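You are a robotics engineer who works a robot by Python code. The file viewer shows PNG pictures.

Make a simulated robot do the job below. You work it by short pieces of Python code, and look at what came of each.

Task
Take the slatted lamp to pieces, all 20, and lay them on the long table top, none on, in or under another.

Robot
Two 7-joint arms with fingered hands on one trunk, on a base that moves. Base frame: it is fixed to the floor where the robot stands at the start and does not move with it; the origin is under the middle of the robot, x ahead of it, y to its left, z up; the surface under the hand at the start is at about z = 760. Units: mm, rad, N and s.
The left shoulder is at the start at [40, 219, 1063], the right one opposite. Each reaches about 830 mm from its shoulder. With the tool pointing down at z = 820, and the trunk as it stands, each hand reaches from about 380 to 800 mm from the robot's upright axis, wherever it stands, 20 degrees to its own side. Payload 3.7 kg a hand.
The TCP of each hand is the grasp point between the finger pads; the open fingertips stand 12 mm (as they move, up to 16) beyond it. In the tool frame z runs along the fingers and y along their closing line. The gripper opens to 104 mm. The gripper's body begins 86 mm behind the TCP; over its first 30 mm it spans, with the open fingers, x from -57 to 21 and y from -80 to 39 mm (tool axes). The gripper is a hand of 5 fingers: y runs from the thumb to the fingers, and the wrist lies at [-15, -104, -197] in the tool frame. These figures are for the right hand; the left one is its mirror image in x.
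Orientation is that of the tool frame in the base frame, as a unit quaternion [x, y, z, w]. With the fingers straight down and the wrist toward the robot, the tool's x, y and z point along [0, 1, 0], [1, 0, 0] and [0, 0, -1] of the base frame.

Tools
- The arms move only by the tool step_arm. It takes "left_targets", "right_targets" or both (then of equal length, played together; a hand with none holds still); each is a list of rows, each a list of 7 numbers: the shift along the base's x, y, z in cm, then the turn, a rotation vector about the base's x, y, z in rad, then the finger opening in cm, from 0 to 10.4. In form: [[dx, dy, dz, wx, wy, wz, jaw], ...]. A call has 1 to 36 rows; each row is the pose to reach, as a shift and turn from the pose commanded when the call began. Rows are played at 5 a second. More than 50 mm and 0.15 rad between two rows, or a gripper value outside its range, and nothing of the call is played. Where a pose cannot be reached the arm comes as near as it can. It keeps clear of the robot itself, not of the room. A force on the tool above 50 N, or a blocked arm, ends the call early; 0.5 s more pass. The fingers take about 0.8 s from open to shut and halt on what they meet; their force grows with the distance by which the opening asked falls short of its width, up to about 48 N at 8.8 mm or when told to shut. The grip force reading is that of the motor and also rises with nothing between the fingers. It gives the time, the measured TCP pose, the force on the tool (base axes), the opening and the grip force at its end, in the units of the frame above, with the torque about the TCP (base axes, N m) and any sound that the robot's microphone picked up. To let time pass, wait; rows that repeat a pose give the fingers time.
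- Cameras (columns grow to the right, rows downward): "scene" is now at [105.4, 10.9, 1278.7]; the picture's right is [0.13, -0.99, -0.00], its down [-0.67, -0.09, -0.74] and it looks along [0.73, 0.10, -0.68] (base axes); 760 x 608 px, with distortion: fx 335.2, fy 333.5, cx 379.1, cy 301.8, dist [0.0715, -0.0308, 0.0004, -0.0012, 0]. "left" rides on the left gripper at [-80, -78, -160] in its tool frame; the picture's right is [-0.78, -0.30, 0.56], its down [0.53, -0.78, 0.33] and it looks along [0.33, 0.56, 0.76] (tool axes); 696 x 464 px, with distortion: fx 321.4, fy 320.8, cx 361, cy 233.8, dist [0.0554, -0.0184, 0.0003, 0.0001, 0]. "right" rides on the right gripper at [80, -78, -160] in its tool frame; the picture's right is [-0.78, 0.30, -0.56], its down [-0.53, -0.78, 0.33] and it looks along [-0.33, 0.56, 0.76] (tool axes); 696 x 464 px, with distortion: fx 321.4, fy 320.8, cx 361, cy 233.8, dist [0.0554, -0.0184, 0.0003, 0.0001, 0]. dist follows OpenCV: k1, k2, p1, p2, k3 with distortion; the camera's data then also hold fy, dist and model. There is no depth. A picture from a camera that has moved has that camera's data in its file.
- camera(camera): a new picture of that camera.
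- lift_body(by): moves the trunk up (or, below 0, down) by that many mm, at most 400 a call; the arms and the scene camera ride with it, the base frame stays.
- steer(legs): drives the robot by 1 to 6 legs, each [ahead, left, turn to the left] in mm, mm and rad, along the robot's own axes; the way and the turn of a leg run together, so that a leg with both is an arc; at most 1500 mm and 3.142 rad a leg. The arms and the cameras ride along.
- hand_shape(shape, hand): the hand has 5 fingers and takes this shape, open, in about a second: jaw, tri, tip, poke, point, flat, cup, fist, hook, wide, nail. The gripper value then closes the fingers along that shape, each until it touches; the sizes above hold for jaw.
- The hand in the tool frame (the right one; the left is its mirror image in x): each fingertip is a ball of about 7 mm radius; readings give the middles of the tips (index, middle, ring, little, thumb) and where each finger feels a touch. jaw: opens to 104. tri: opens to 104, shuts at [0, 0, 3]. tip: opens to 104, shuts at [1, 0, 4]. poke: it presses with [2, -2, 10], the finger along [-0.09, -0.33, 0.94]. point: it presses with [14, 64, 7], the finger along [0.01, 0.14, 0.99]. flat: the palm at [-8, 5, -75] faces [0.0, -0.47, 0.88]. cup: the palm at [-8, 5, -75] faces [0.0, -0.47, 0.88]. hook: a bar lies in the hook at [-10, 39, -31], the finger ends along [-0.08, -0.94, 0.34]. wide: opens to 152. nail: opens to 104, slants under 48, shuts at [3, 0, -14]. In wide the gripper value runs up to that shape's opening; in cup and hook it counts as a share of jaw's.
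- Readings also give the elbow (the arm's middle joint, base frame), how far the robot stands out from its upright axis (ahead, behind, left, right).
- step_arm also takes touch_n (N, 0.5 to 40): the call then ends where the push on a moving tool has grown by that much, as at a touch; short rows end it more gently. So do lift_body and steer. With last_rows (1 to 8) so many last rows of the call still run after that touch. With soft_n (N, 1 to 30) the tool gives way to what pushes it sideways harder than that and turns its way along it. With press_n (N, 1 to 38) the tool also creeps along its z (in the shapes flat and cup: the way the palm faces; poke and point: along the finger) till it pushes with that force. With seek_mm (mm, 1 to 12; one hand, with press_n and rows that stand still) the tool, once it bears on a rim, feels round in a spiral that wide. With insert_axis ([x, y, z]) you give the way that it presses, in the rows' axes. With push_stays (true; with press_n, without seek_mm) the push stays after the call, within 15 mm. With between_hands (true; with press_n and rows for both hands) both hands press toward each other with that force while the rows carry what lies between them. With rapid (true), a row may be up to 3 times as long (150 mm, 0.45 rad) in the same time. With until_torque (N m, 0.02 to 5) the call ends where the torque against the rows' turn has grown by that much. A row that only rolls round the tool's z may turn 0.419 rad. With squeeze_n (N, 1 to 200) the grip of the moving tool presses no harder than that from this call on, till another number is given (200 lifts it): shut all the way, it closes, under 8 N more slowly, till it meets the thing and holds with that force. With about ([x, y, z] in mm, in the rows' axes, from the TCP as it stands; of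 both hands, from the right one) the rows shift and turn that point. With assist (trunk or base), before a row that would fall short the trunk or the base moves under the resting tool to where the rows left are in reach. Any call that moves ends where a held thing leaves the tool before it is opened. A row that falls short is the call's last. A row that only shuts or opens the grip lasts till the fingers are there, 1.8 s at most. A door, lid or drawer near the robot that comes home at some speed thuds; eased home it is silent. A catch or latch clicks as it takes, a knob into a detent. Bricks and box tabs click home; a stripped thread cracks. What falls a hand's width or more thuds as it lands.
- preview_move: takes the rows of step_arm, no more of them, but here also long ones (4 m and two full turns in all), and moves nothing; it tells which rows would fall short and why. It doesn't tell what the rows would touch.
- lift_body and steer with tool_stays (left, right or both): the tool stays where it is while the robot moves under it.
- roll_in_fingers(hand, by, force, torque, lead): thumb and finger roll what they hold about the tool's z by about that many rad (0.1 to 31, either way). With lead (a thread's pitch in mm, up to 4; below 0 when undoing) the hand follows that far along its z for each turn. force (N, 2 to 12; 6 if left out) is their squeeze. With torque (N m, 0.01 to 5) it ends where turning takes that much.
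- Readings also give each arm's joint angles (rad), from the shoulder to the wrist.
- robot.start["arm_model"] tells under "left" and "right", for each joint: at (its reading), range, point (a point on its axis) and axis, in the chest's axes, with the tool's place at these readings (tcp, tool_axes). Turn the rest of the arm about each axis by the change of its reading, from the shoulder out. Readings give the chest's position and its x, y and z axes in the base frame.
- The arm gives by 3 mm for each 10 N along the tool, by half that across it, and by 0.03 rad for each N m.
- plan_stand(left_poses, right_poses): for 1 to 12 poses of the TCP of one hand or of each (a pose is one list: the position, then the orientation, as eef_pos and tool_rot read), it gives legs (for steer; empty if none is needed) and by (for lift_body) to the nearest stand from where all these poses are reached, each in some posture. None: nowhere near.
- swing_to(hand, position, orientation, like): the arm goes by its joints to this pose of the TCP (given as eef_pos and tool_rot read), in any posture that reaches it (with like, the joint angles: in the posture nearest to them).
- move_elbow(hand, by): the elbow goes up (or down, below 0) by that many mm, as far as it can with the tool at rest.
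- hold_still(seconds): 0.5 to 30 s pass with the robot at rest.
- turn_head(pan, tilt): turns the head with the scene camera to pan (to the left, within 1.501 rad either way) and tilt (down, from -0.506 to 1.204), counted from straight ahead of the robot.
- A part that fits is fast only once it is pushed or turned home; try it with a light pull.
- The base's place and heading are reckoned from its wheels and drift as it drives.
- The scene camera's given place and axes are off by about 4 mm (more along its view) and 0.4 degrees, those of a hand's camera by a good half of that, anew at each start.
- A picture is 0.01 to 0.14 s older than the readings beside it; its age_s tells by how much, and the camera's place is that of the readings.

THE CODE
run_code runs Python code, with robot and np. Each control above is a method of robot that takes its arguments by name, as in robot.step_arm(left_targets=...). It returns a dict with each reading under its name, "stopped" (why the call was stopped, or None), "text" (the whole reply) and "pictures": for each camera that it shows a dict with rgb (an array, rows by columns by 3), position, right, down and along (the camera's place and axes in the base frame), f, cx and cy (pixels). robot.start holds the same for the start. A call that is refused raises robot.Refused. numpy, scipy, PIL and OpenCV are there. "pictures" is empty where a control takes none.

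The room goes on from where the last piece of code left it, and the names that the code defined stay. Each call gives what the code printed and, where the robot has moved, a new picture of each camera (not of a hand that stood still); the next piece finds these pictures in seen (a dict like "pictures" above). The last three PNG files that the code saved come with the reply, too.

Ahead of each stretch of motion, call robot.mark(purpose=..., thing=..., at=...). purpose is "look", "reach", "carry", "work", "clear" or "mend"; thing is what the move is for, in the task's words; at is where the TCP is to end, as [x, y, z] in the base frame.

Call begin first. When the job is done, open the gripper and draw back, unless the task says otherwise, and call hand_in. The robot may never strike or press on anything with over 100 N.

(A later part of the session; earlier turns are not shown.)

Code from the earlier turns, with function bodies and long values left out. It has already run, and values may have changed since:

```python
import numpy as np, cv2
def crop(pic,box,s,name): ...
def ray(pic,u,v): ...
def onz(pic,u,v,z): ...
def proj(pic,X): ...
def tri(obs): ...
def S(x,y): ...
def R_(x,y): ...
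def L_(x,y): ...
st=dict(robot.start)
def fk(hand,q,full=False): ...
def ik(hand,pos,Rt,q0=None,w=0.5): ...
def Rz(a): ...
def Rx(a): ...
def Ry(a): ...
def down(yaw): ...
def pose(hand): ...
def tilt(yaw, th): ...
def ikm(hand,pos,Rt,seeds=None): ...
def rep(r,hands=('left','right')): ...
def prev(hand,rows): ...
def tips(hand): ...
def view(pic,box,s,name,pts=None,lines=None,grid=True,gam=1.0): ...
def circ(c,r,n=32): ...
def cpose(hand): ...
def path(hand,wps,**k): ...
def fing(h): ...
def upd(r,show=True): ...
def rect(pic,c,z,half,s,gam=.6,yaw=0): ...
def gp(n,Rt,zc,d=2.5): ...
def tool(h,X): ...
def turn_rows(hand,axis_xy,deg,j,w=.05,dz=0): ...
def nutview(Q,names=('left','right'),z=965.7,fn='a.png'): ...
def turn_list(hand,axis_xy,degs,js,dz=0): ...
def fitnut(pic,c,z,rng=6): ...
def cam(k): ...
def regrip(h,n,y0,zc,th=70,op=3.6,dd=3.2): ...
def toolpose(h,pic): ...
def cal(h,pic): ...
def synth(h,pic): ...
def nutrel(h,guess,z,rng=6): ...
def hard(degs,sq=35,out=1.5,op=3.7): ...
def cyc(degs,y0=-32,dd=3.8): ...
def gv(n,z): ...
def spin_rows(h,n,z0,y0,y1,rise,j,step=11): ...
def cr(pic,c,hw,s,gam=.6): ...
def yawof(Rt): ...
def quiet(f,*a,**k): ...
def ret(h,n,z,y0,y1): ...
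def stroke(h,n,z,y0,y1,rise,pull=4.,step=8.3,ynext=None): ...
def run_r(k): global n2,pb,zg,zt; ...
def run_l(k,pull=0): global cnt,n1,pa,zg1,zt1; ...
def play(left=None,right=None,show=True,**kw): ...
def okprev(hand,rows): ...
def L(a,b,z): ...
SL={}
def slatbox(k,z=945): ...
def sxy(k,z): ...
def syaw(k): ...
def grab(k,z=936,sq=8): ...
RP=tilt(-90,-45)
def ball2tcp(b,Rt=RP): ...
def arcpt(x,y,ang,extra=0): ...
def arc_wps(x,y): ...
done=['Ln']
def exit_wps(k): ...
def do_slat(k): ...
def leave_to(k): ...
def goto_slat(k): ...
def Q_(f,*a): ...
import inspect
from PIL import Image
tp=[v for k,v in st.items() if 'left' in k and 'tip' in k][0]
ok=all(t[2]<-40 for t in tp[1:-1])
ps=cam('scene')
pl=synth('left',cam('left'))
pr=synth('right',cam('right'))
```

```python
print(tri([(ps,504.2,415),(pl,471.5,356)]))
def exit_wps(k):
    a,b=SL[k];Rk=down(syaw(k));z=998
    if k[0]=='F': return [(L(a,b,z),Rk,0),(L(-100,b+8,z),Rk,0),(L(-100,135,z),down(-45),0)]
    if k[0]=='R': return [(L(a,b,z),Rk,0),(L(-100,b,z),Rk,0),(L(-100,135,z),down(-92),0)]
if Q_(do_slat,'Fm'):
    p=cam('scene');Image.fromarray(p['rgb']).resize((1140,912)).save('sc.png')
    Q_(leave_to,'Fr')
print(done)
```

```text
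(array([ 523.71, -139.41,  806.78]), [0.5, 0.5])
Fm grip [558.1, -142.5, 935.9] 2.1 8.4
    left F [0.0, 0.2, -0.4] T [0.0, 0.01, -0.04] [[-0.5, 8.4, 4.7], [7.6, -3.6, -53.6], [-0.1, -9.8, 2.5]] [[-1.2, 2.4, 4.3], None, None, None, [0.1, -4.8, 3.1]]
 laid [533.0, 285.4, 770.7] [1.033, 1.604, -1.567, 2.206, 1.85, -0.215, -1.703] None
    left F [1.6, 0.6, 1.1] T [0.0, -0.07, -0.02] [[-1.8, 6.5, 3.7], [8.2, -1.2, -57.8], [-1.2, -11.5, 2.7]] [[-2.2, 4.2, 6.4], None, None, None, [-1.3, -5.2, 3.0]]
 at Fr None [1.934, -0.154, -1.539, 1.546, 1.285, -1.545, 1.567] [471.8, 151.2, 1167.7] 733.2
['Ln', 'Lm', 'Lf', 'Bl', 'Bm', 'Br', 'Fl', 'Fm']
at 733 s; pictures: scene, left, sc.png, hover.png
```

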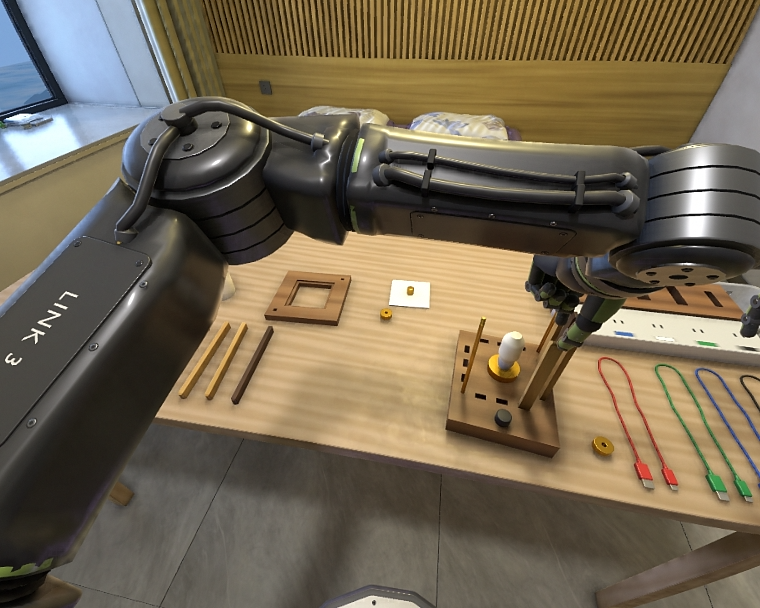

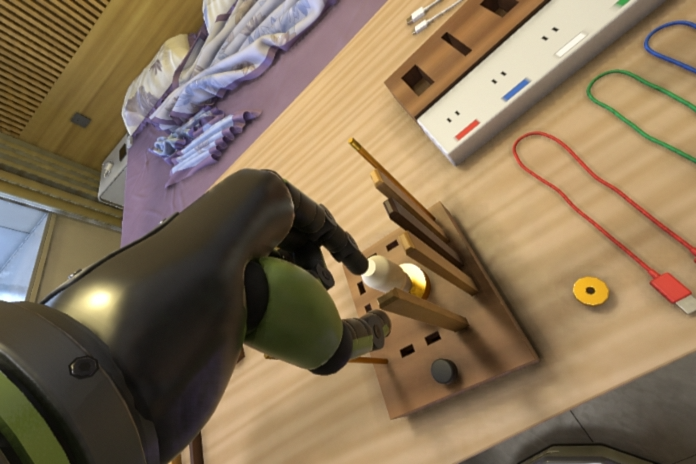

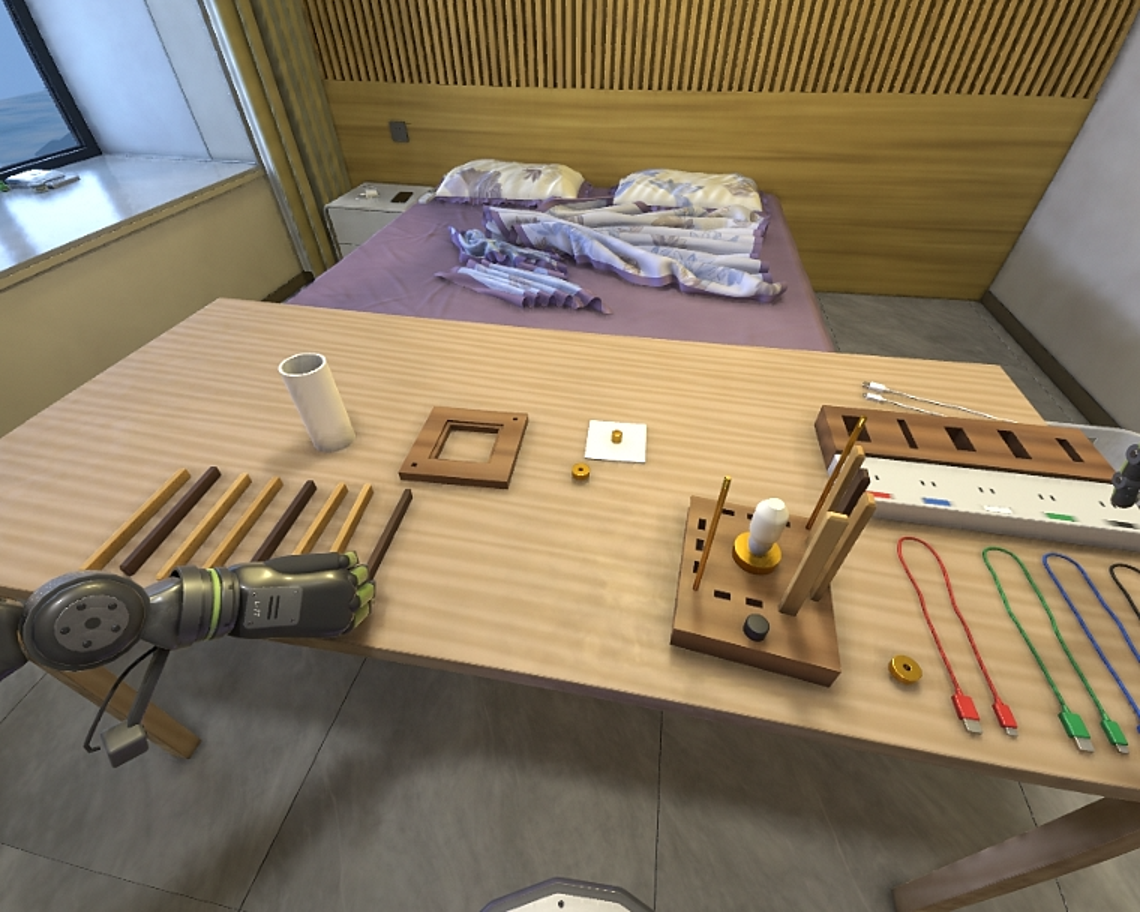

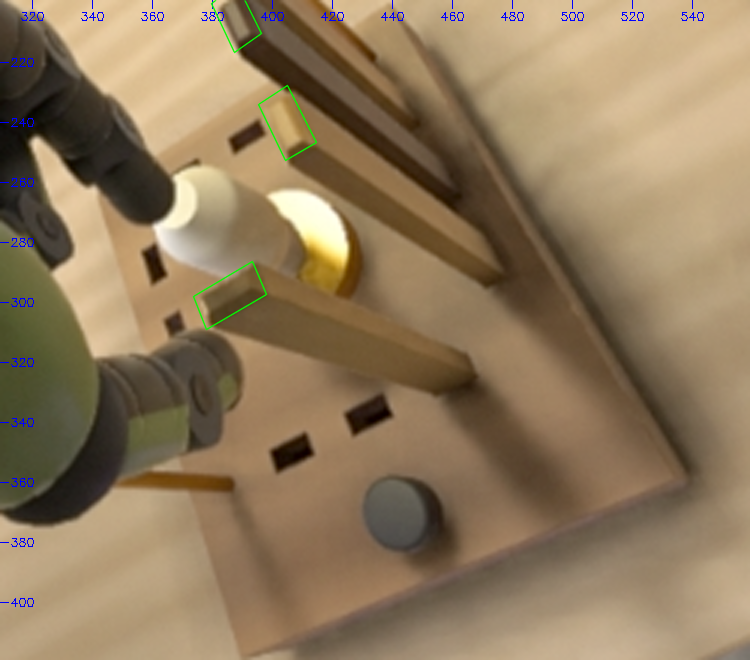

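```python
if Q_(do_slat,'Fr'):
    p=cam('scene');Image.fromarray(p['rgb']).resize((1140,912)).save('sc.png')
    Q_(leave_to,'Rn')
print(done)
```

```text
Fr grip [552.9, -174.1, 934.1] 6.2 7.8
    left F [-0.7, -0.7, 0.8] T [-0.02, 0.0, 0.03] [[-0.9, 9.2, 4.3], [9.8, -2.0, -52.1], [0.1, -9.0, 2.6]] [[-0.7, 4.6, 4.2], None, None, None, [-0.2, -3.4, 3.0]]
 laid [533.1, 239.3, 772.5] [1.049, 1.51, -1.576, 2.29, 1.084, -0.243, -0.915] None
    left F [0.0, -0.2, 0.7] T [0.0, -0.05, 0.0] [[-1.6, 8.9, 3.2], [8.2, -2.9, -58.7], [-1.2, -9.4, 2.5]] [[-1.2, 5.2, 4.3], None, None, None, [-0.6, -3.6, 3.8]]
 at Rn None [1.773, -0.129, -1.475, 1.066, 2.035, -1.162, -0.545] [483.2, 160.8, 1122.6] 752.7
['Ln', 'Lm', 'Lf', 'Bl', 'Bm', 'Br', 'Fl', 'Fm', 'Fr']
at 753 s; pictures: scene, left, sc.png, hover.png
```

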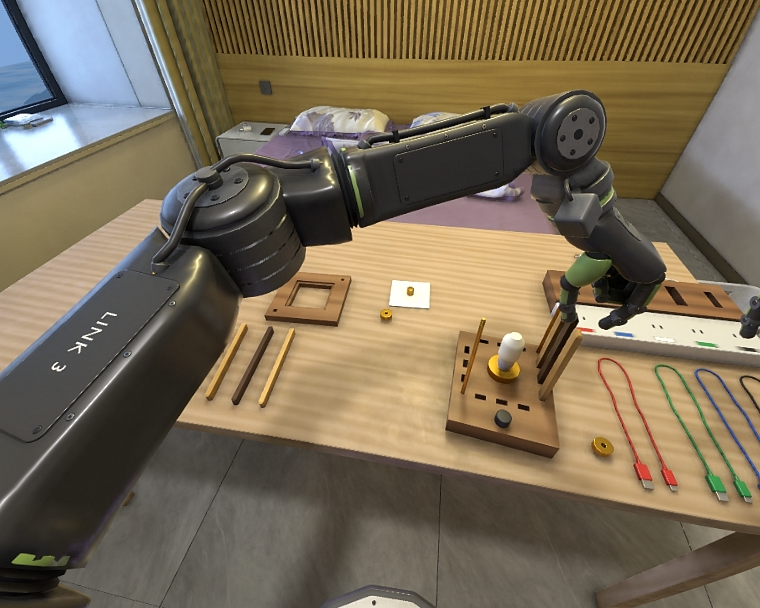

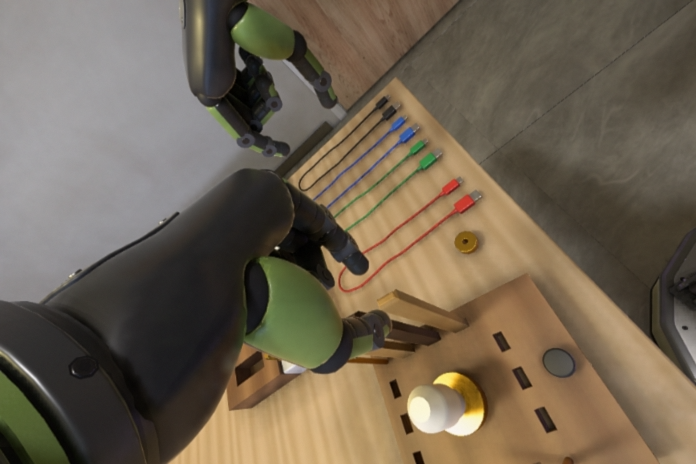

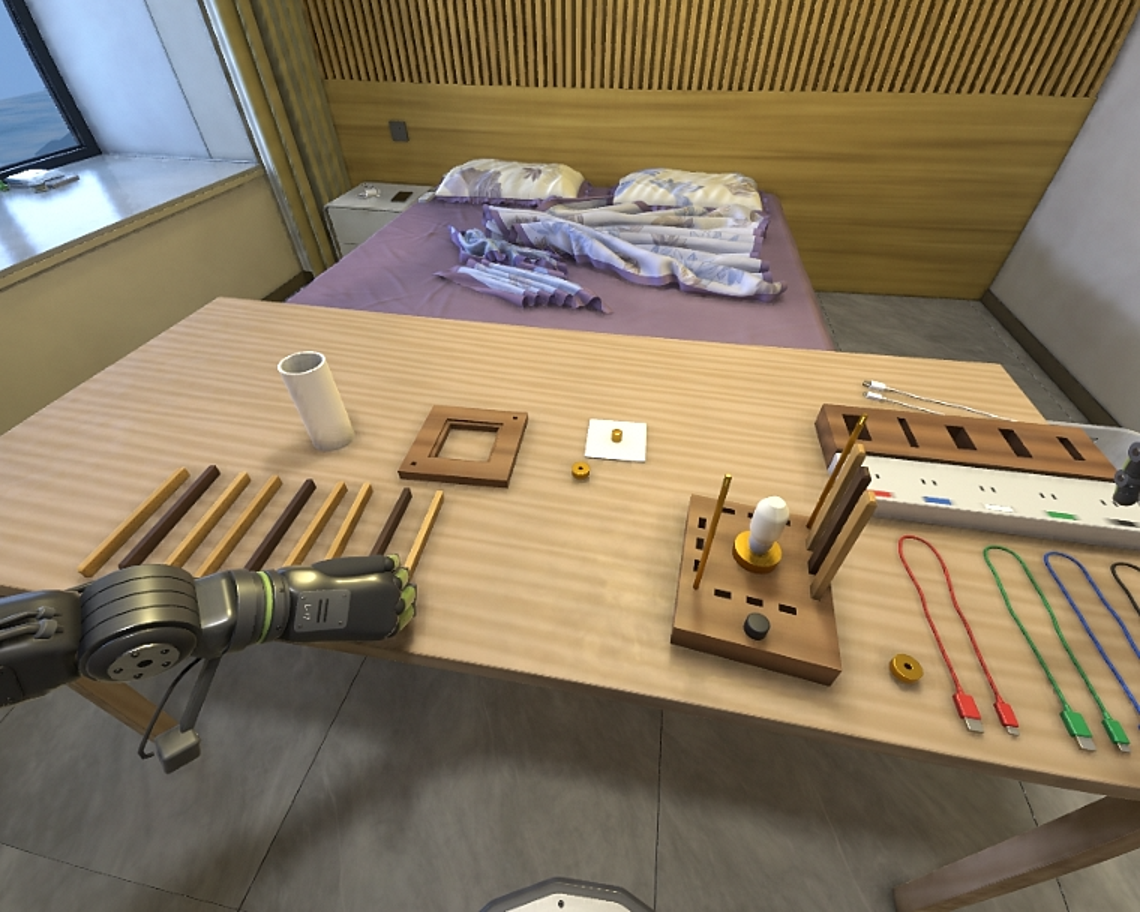

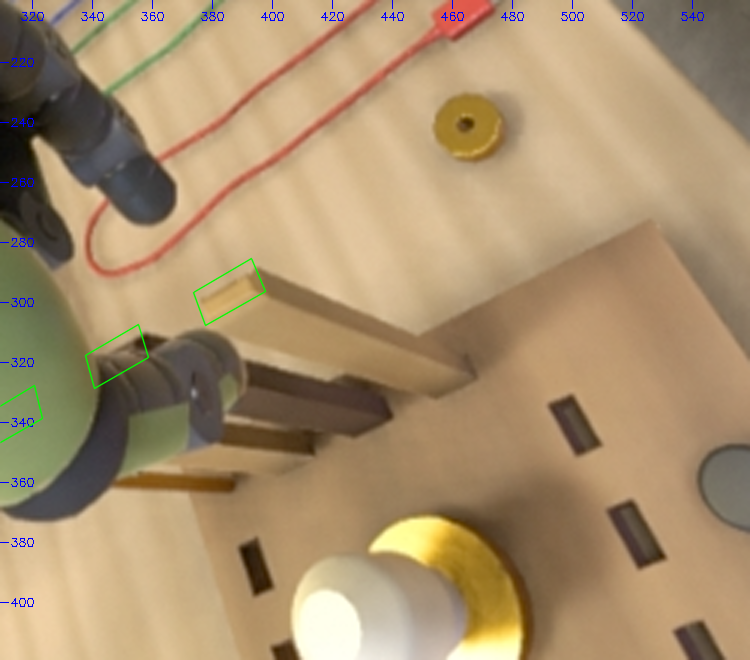

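```python
if Q_(do_slat,'Rn'):
    p=cam('scene');Image.fromarray(p['rgb']).resize((1140,912)).save('sc.png')
    Q_(leave_to,'Rm')
print(done)
```

```text
Rn grip [577.1, -207.7, 935.0] 1.2 3.1
    left F [0.0, 0.0, 0.3] T [0.03, 0.01, -0.01] [[-1.4, 8.1, 5.5], [9.5, -3.4, -47.3], [-0.5, -13.2, 2.7]] [[-0.5, 2.1, 4.8], None, None, None, [0.1, -5.7, 3.1]]
 laid [533.6, 195.9, 772.6] [1.192, 1.386, -1.733, 2.349, 0.565, -0.344, -0.368] None
    left F [-0.6, -0.3, 1.3] T [-0.02, 0.0, 0.04] [[-2.2, 6.9, 5.1], [8.7, -2.3, -58.7], [-1.4, -11.2, 2.4]] [[-2.7, 3.0, 5.5], None, None, None, [-1.2, -6.0, 4.8]]
 at Rm None [1.763, -0.22, -1.456, 0.819, 2.066, -1.239, -0.693] [480.7, 132.2, 1115.0] 769.9
['Ln', 'Lm', 'Lf', 'Bl', 'Bm', 'Br', 'Fl', 'Fm', 'Fr', 'Rn']
at 770 s; pictures: scene, left, sc.png, hover.png
```

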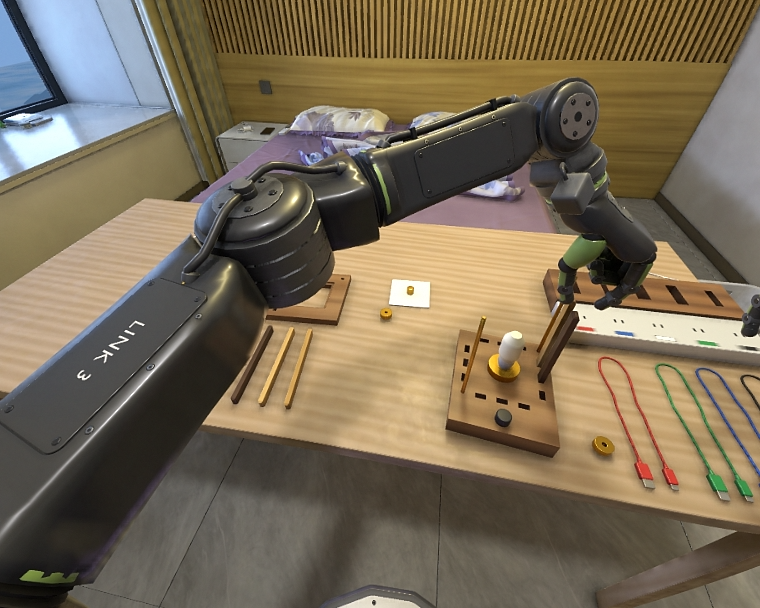

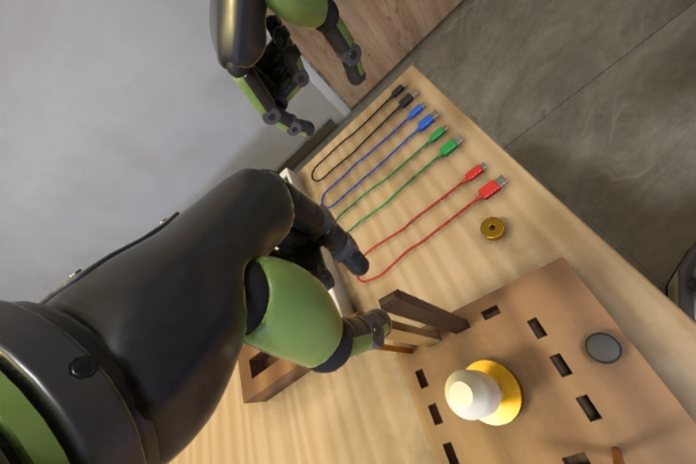

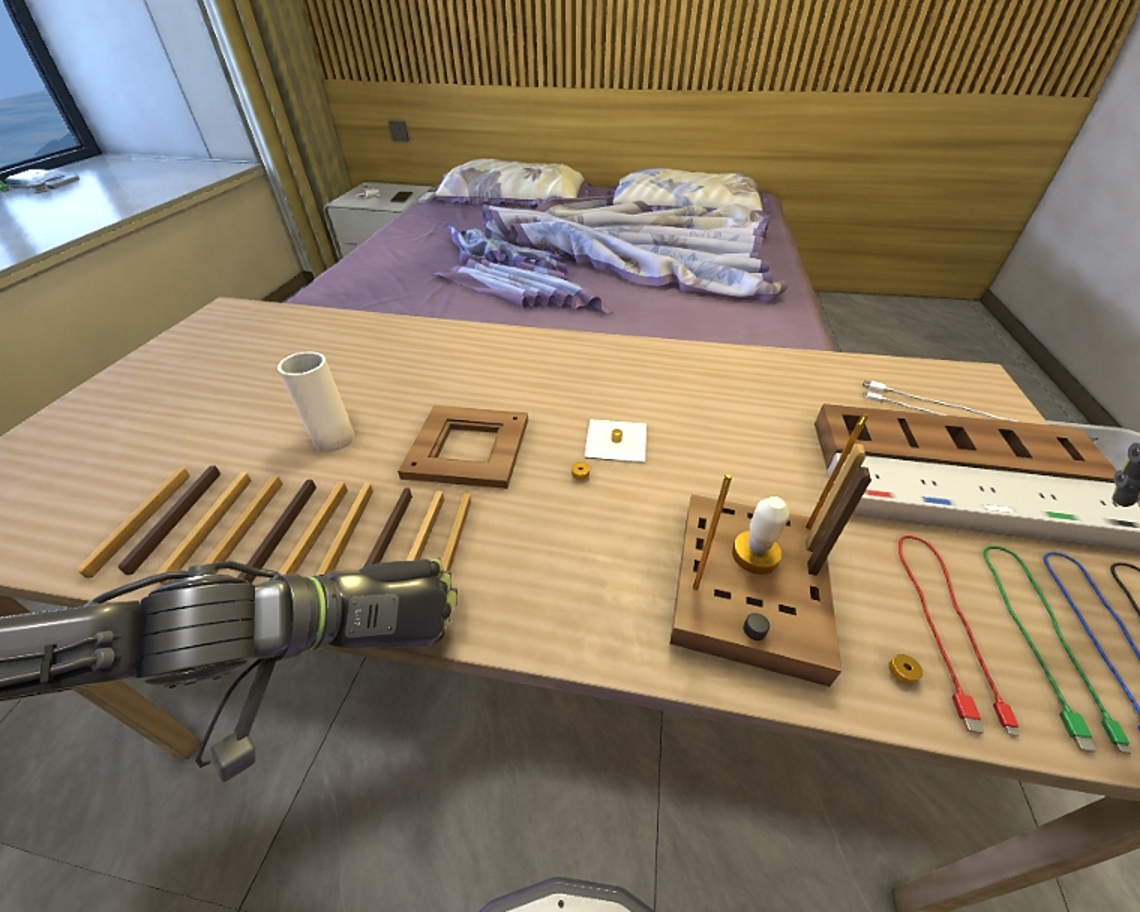

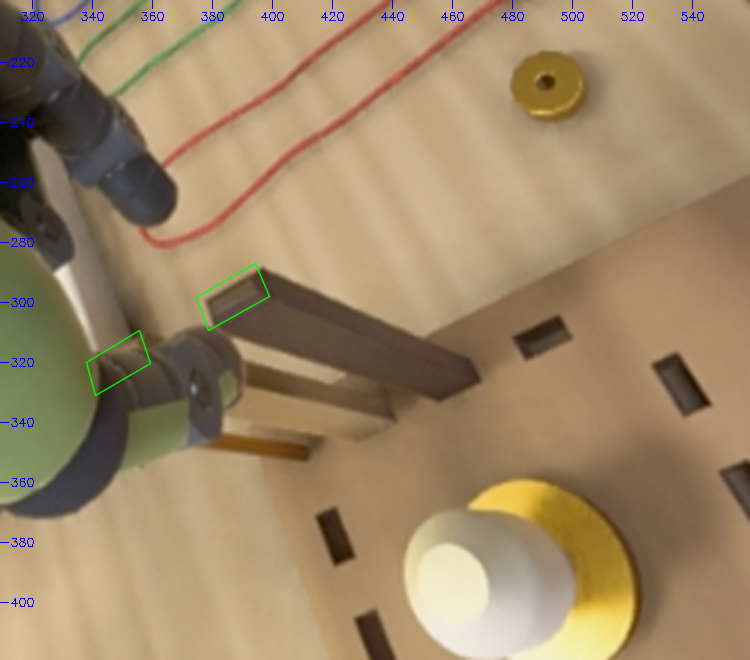

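```python
print([j['range'] for j in robot.start['arm_model']['left']['joints']] if 'joints' in robot.start['arm_model']['left'] else robot.start['arm_model']['left'])
for y in (150,105,60,15):
  for x in (535,545):
    print(x,y,[ikm('left',arcpt(x,y,a),RP) for a in (0,18,45)])
print(ikm('left',sxy('Rf',998),down(syaw('Rf'))),ikm('left',sxy('Rf',936),down(syaw('Rf'))))
```

```text
{'at': [1.41232, 0.85905, -0.84788, 2.08654, 1.1589, -1.84953, 0.98227], 'range': [[-1.15192, 2.96706], [-0.40143, 2.56563], [-2.56563, 2.56563], [0.03491, 2.51327], [-2.86234, 2.86234], [-2.00713, 2.00713], [-3.00197, 3.00197]], 'point': [[38.3, 150.6, 0.7], [38.3, 219.1, 0.7], [99.7, 291.2, -9.0], [256.2, 449.5, -20.4], [298.3, 382.9, 34.2], [350.1, 223.8, 142.0], [383.2, 223.8, 98.1]], 'axis': [[0.0, -1.0, 0.0], [0.1562, 0.0, 0.9877], [-0.6451, -0.7573, 0.102], [0.3777, -0.4321, -0.8189], [-0.2597, 0.7995, -0.5416], [-0.6631, -0.5554, -0.5018], [-0.6034, 0.0, 0.7974]], 'slides': [False, False, False, False, False, False, False], 'tcp': [454.9, 208.7, -55.0], 'tool_axes': [[-0.0002, 1.0, -0.0002], [1.0, 0.0002, 0.002], [0.002, -0.0002, -1.0]]}
535 150 [(array([ 0.75,  1.24, -1.26,  2.38,  0.53, -0.55, -0.39]), np.float64(0.0656689447682931), np.float64(0.1310431648003485)), (array([ 0.99,  1.27, -1.33,  2.43,  0.74, -0.61, -0.42]), np.float64(0.09883214137591681), np.float64(0.0794225834273874)), (array([ 1.27,  1.22, -1.33,  2.34,  1.1 , -0.69, -0.57]), np.float64(0.0533852125433454), np.float64(0.17066351650578904))]
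545 150 [(array([ 0.76,  1.22, -1.25,  2.35,  0.58, -0.54, -0.42]), np.float64(0.05277401908764761), np.float64(0.16213599031065629)), (array([ 1.  ,  1.25, -1.32,  2.4 ,  0.77, -0.61, -0.45]), np.float64(0.07792566162016869), np.float64(0.11293733025205066)), (array([ 1.28,  1.2 , -1.33,  2.31,  1.12, -0.69, -0.6 ]), np.float64(0.04071498425878065), np.float64(0.20706400544697479))]
535 105 [(array([ 0.69,  1.05, -1.2 ,  2.39,  0.45, -0.73, -0.35]), np.float64(0.06590028710269076), np.float64(0.12047019718198948)), (array([ 0.92,  1.08, -1.24,  2.44,  0.63, -0.8 , -0.33]), np.float64(0.10075612865076473), np.float64(0.06834866630667014)), (array([ 1.22,  1.05, -1.26,  2.35,  0.94, -0.83, -0.41]), np.float64(0.05579958501724385), np.float64(0.16038573717494264))]
545 105 [(array([ 0.71,  1.04, -1.19,  2.36,  0.49, -0.72, -0.38]), np.float64(0.05286896933716984), np.float64(0.15182151268571387)), (array([ 0.93,  1.07, -1.24,  2.41,  0.66, -0.79, -0.35]), np.float64(0.07949945312276688), np.float64(0.10218756386174466)), (array([ 1.22,  1.03, -1.27,  2.32,  0.96, -0.82, -0.43]), np.float64(0.04262250069626879), np.float64(0.19705282353912823))]
535 60 [(array([ 0.71,  0.87, -1.22,  2.38,  0.38, -0.89, -0.31]), np.float64(0.05485037336359801), np.float64(0.13786204267446678)), (array([ 0.91,  0.88, -1.24,  2.43,  0.54, -0.96, -0.26]), np.float64(0.08425559109051287), np.float64(0.08649550530014061)), (array([ 1.2 ,  0.87, -1.25,  2.34,  0.83, -0.97, -0.3 ]), np.float64(0.04773496303795895), np.float64(0.1772303677919389))]
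545 60 [(array([ 0.72,  0.86, -1.21,  2.34,  0.41, -0.88, -0.33]), np.float64(0.044159725815726955), np.float64(0.1688001638503116)), (array([ 0.93,  0.88, -1.23,  2.39,  0.56, -0.95, -0.28]), np.float64(0.0667230827373094), np.float64(0.11982383101325311)), (array([ 1.21,  0.86, -1.25,  2.3 ,  0.84, -0.95, -0.32]), np.float64(0.03663397396950966), np.float64(0.21346796369099375))]
535 15 [(array([ 0.76,  0.7 , -1.28,  2.33,  0.31, -1.01, -0.25]), np.float64(0.03828961873232022), np.float64(0.18212723455492297)), (array([ 0.96,  0.7 , -1.3 ,  2.38,  0.46, -1.08, -0.18]), np.float64(0.058563698858344705), np.float64(0.13255176121545098)), (array([ 1.23,  0.7 , -1.29,  2.29,  0.74, -1.06, -0.2 ]), np.float64(0.03396425265643126), np.float64(0.22024020620747642))]
545 15 [(array([ 0.77,  0.7 , -1.27,  2.3 ,  0.33, -0.99, -0.27]), np.float64(0.03107324492558887), np.float64(0.21209054826064877)), (array([ 0.97,  0.7 , -1.29,  2.35,  0.48, -1.06, -0.2 ]), np.float64(0.04665425398985201), np.float64(0.1646801635304227)), (array([ 1.23,  0.7 , -1.28,  2.26,  0.75, -1.04, -0.23]), np.float64(0.02635139870911891), np.float64(0.25546253588069234))]
(array([ 1.81, -0.38, -1.4 ,  0.41,  2.1 , -1.39, -0.89]), np.float64(0.5244913801056003), np.float64(0.01829553910761622)) (array([ 1.68, -0.31, -1.43,  0.6 ,  2.02, -1.27, -0.84]), np.float64(0.18128952371069845), np.float64(0.09574246349804916))
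at 770 s; pictures: none, as the robot has not moved
```

```python
src=inspect.getsource(do_slat).replace('x=535','x=540');exec(src)
src=inspect.getsource(goto_slat).replace('h=sxy(k,1003)','h=sxy(k,990)');exec(src)
if Q_(do_slat,'Rm'):
    p=cam('scene');Image.fromarray(p['rgb']).resize((1140,912)).save('sc.png')
    Q_(leave_to,'Rf')
print(done)
```

```text
Rm grip [610.0, -212.1, 934.8] 4.1 8.0
    left F [0.4, 0.0, 0.1] T [-0.02, -0.01, 0.01] [[-1.1, 7.4, 3.3], [9.6, -4.1, -50.1], [-0.6, -10.2, 2.9]] [[-0.5, 2.4, 4.9], None, None, None, [0.1, -5.7, 2.9]]
 laid [538.8, 149.3, 771.9] [1.155, 1.223, -1.682, 2.37, 0.408, -0.51, -0.173] None
    left F [0.3, 0.1, -0.5] T [0.04, -0.03, 0.01] [[-0.8, 8.4, 3.6], [9.5, -1.5, -58.8], [-0.8, -11.0, 3.3]] [[-0.9, 3.5, 3.9], None, None, None, [-0.9, -5.1, 4.1]]
 at Rf None [1.749, -0.377, -1.391, 0.452, 2.033, -1.351, -0.88] [463.0, 85.9, 1114.5] 788.8
['Ln', 'Lm', 'Lf', 'Bl', 'Bm', 'Br', 'Fl', 'Fm', 'Fr', 'Rn', 'Rm']
at 789 s; pictures: scene, left, sc.png, hover.png
```

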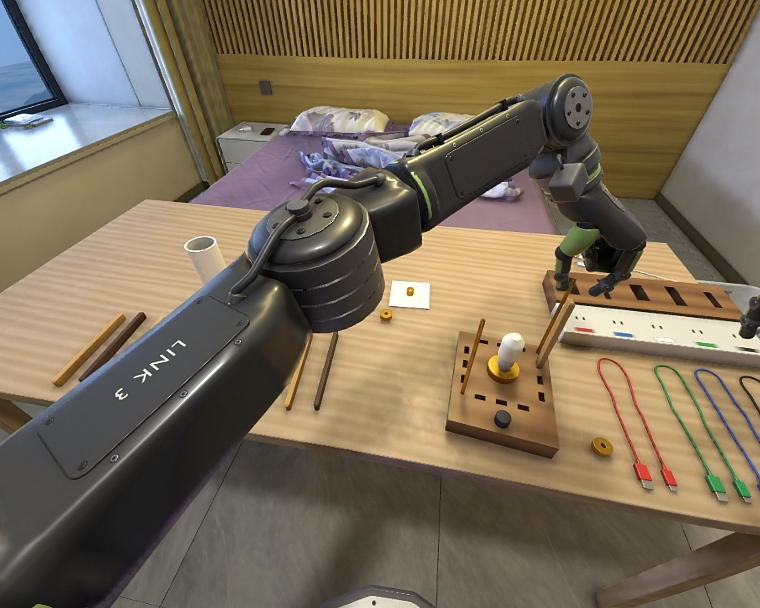

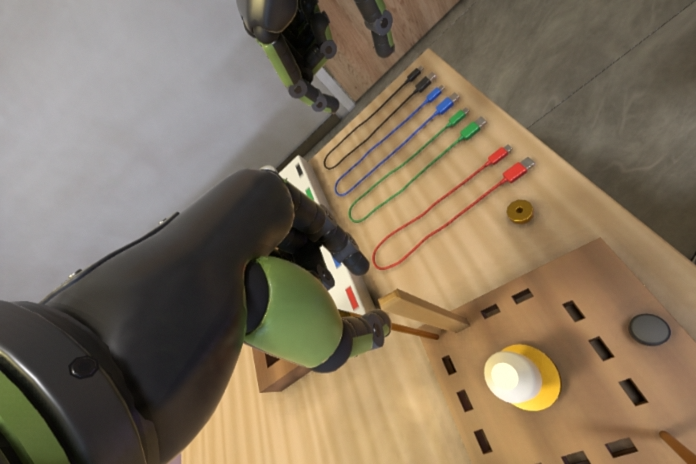

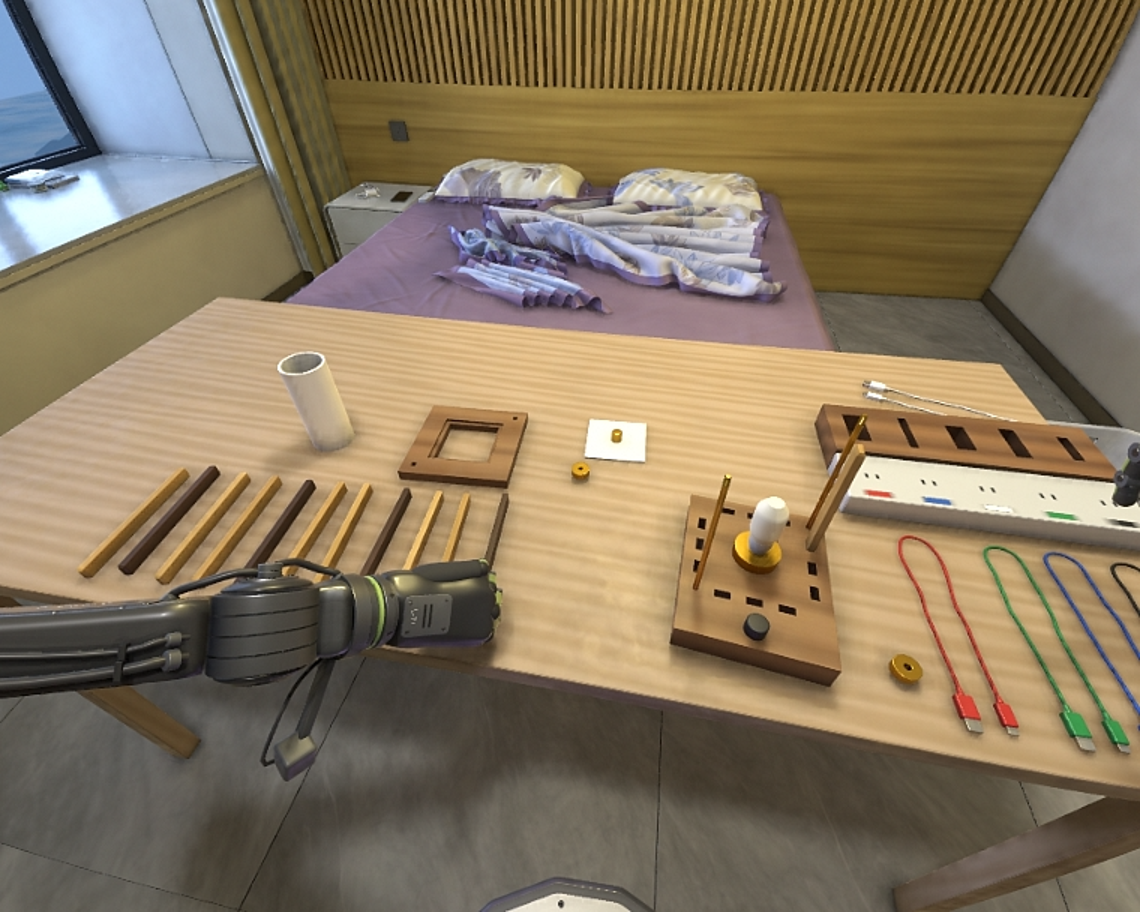

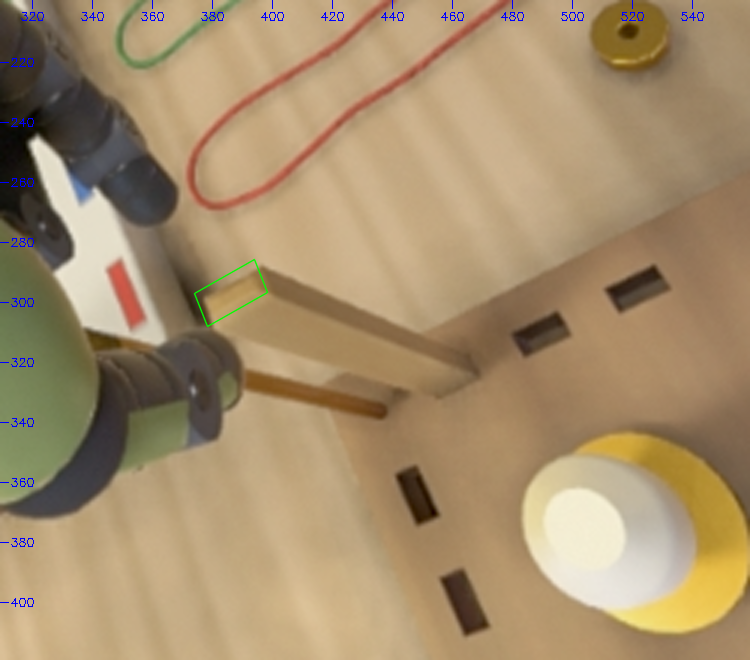

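```python
def exit_wps(k):
    a,b=SL[k];Rk=down(syaw(k));z=998
    return [(L(a-25,b,988),Rk,0),(L(-100,b,z),Rk,0),(L(-100,135,z),down(-92),0)]
ok=okprev('left',path('left',[(sxy('Rf',936),None,2.3),(sxy('Rf',983),None,2.3),(L(7,-60.5,988),None,2.3)],v=14,rnd=0))
print(ok)
if ok and Q_(do_slat,'Rf'):
    pass
print(done)
```

```text
True
Rf grip [638.3, -215.9, 935.4] 1.6 8.5
    left F [0.4, -0.1, -0.2] T [0.0, 0.02, 0.02] [[-0.6, 7.6, 3.7], [6.9, -3.9, -54.7], [0.2, -8.3, 2.6]] [[-0.7, 4.5, 4.4], None, None, None, [0.2, -3.6, 3.1]]
 laid [539.1, 104.6, 771.9] [1.176, 1.059, -1.712, 2.377, 0.286, -0.658, -0.012] None
    left F [-0.1, 0.0, 0.7] T [0.0, 0.0, 0.01] [[-1.0, 7.2, 4.2], [8.2, -3.6, -58.3], [0.5, -10.2, 3.2]] [[-1.1, 4.2, 5.6], None, None, None, [-0.6, -5.2, 3.9]]
['Ln', 'Lm', 'Lf', 'Bl', 'Bm', 'Br', 'Fl', 'Fm', 'Fr', 'Rn', 'Rm', 'Rf']
at 801 s; pictures: scene, left
```

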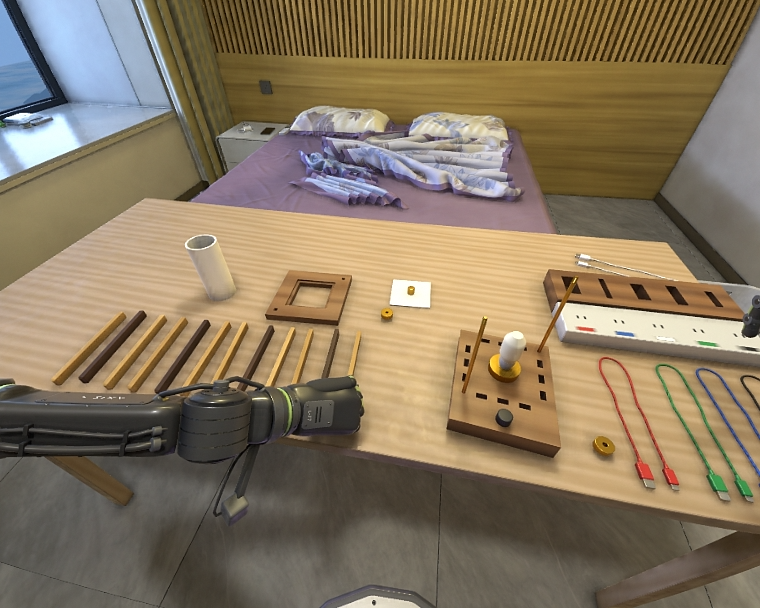

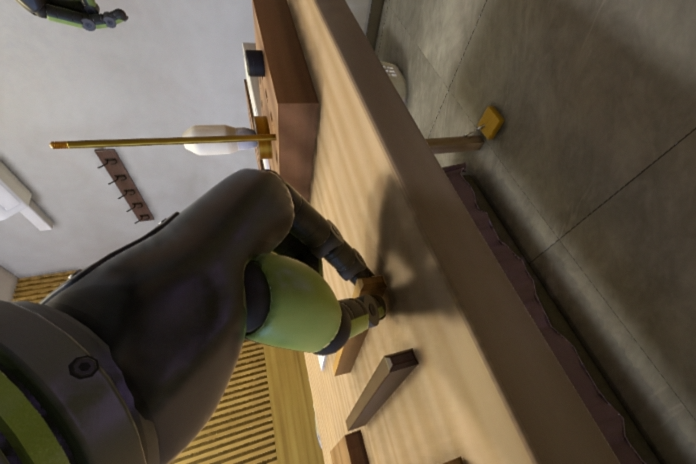

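```python
pl=synth('left',cam('left'));ps=cam('scene')
imgs=[cam('left')['rgb'].astype(float) for i in range(6)]
pl2=dict(pl);pl2['rgb']=np.mean(imgs,0).astype(np.uint8)
view(pl2,(170,20,340,210),6,'a.png',gam=.6)
im=Image.open('a.png').rotate(-90,expand=True);im.save('a.png')
imgs=[cam('scene')['rgb'].astype(float) for i in range(6)]
ps2=dict(ps);ps2['rgb']=np.mean(imgs,0).astype(np.uint8)
view(ps2,(435,270,595,465),6,'b.png',gam=.8)
view(pl2,(30,120,130,170),10,'c.png',gam=.6)
```

```text
at 801 s; pictures: a.png, b.png, c.png
```

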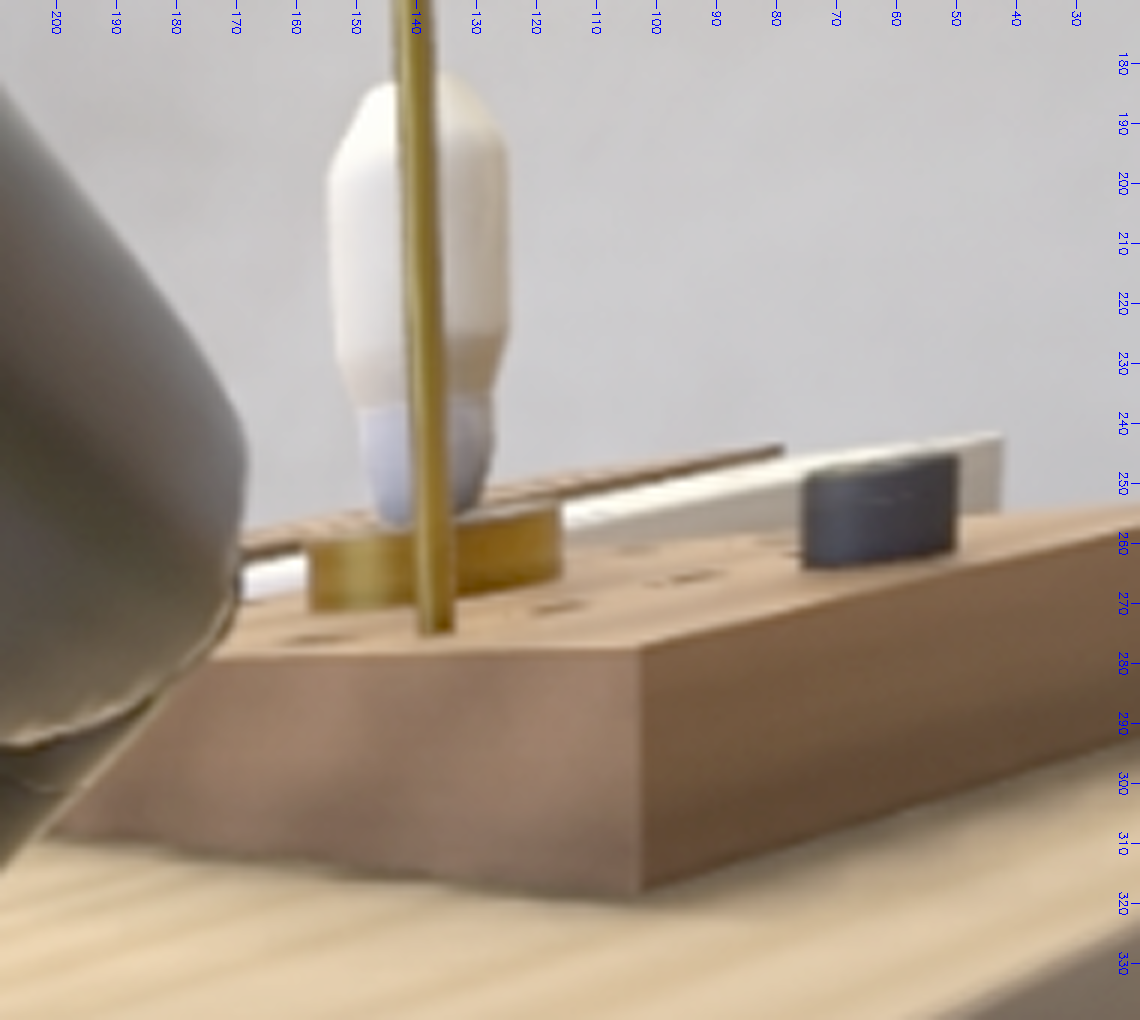

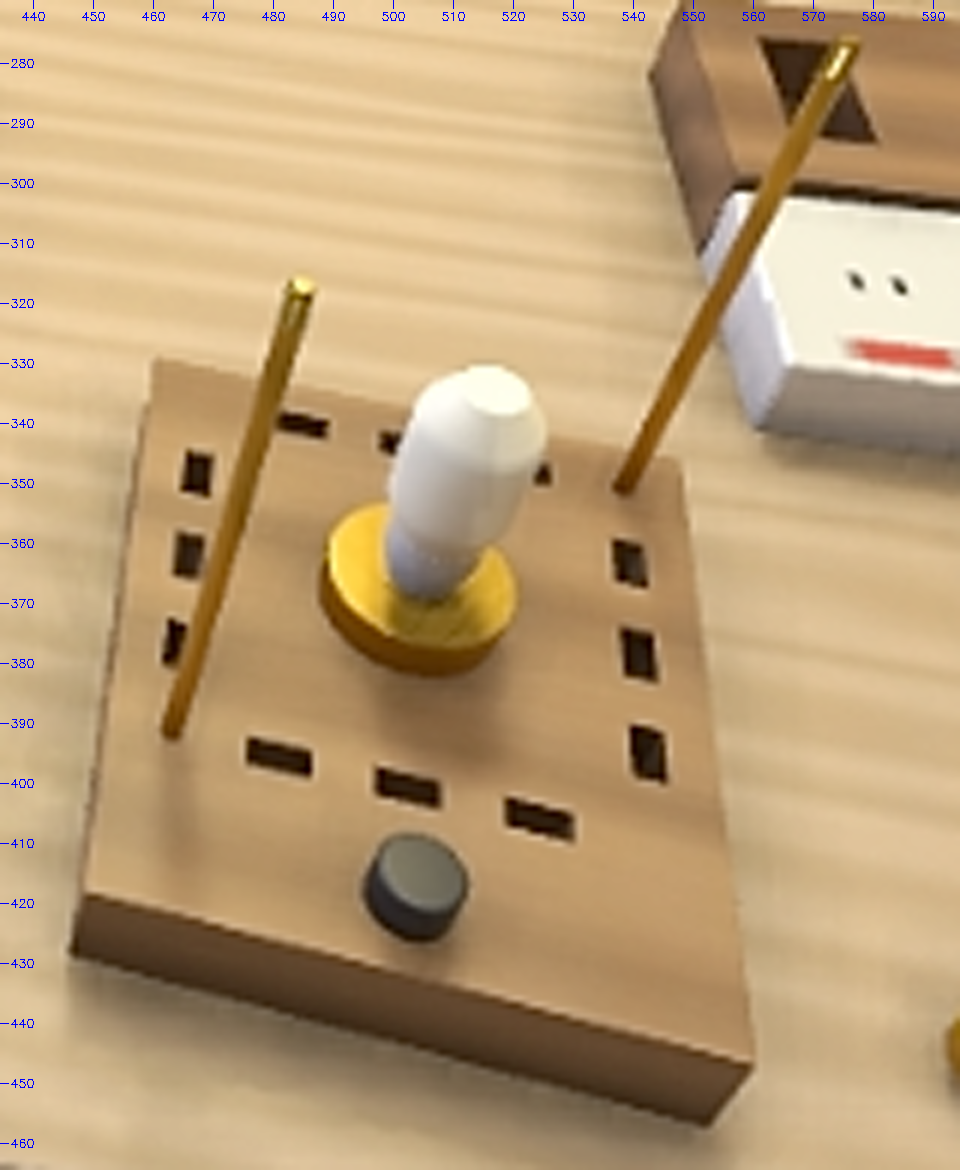

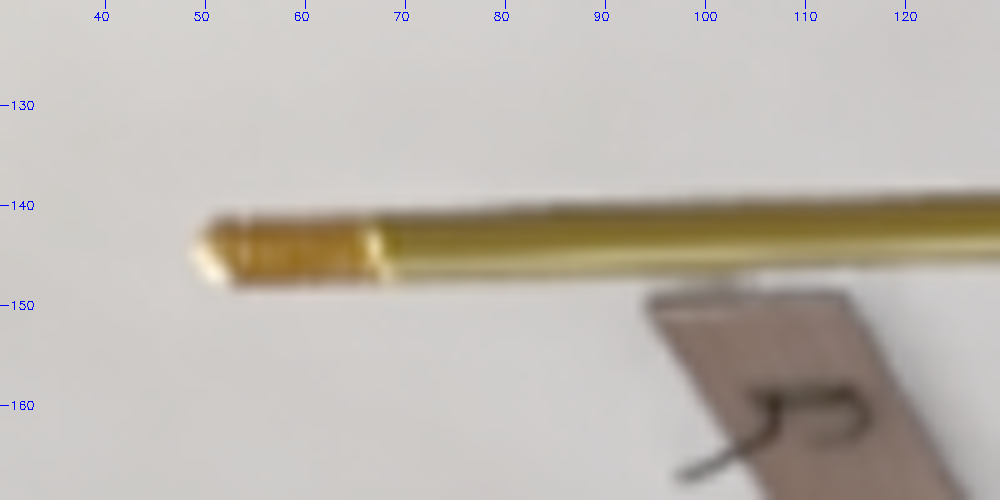

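```python
KN=np.array([523.7,-139.4,807.])
Q_(leave_to,None)
robot.mark(purpose='reach',thing='knob of the lamp',at=[523.7,-139.4,808])
rows=path('right',[([535,-200,905],down(-6),4.2),([KN[0],KN[1],858],down(-8),4.2),([KN[0],KN[1],838],None,4.2)],v=36,rnd=25)
if okprev('right',rows):
    r=Q_(lambda:play(right=rows,show=False));print(r['stopped'],r['right_eef_pos'],r['right_joint angles'])
pr=synth('right',cam('right'))
view(pr,(230,220,430,400),5,'a.png',lines=[circ(KN,12),circ([KN[0],KN[1],794],12)],gam=.7)
```

```text
None [522.3, -138.4, 836.8] [1.888, 0.738, -2.0, 2.438, -2.21, 1.454, -1.21]
at 807 s; pictures: scene, right, left, a.png
```

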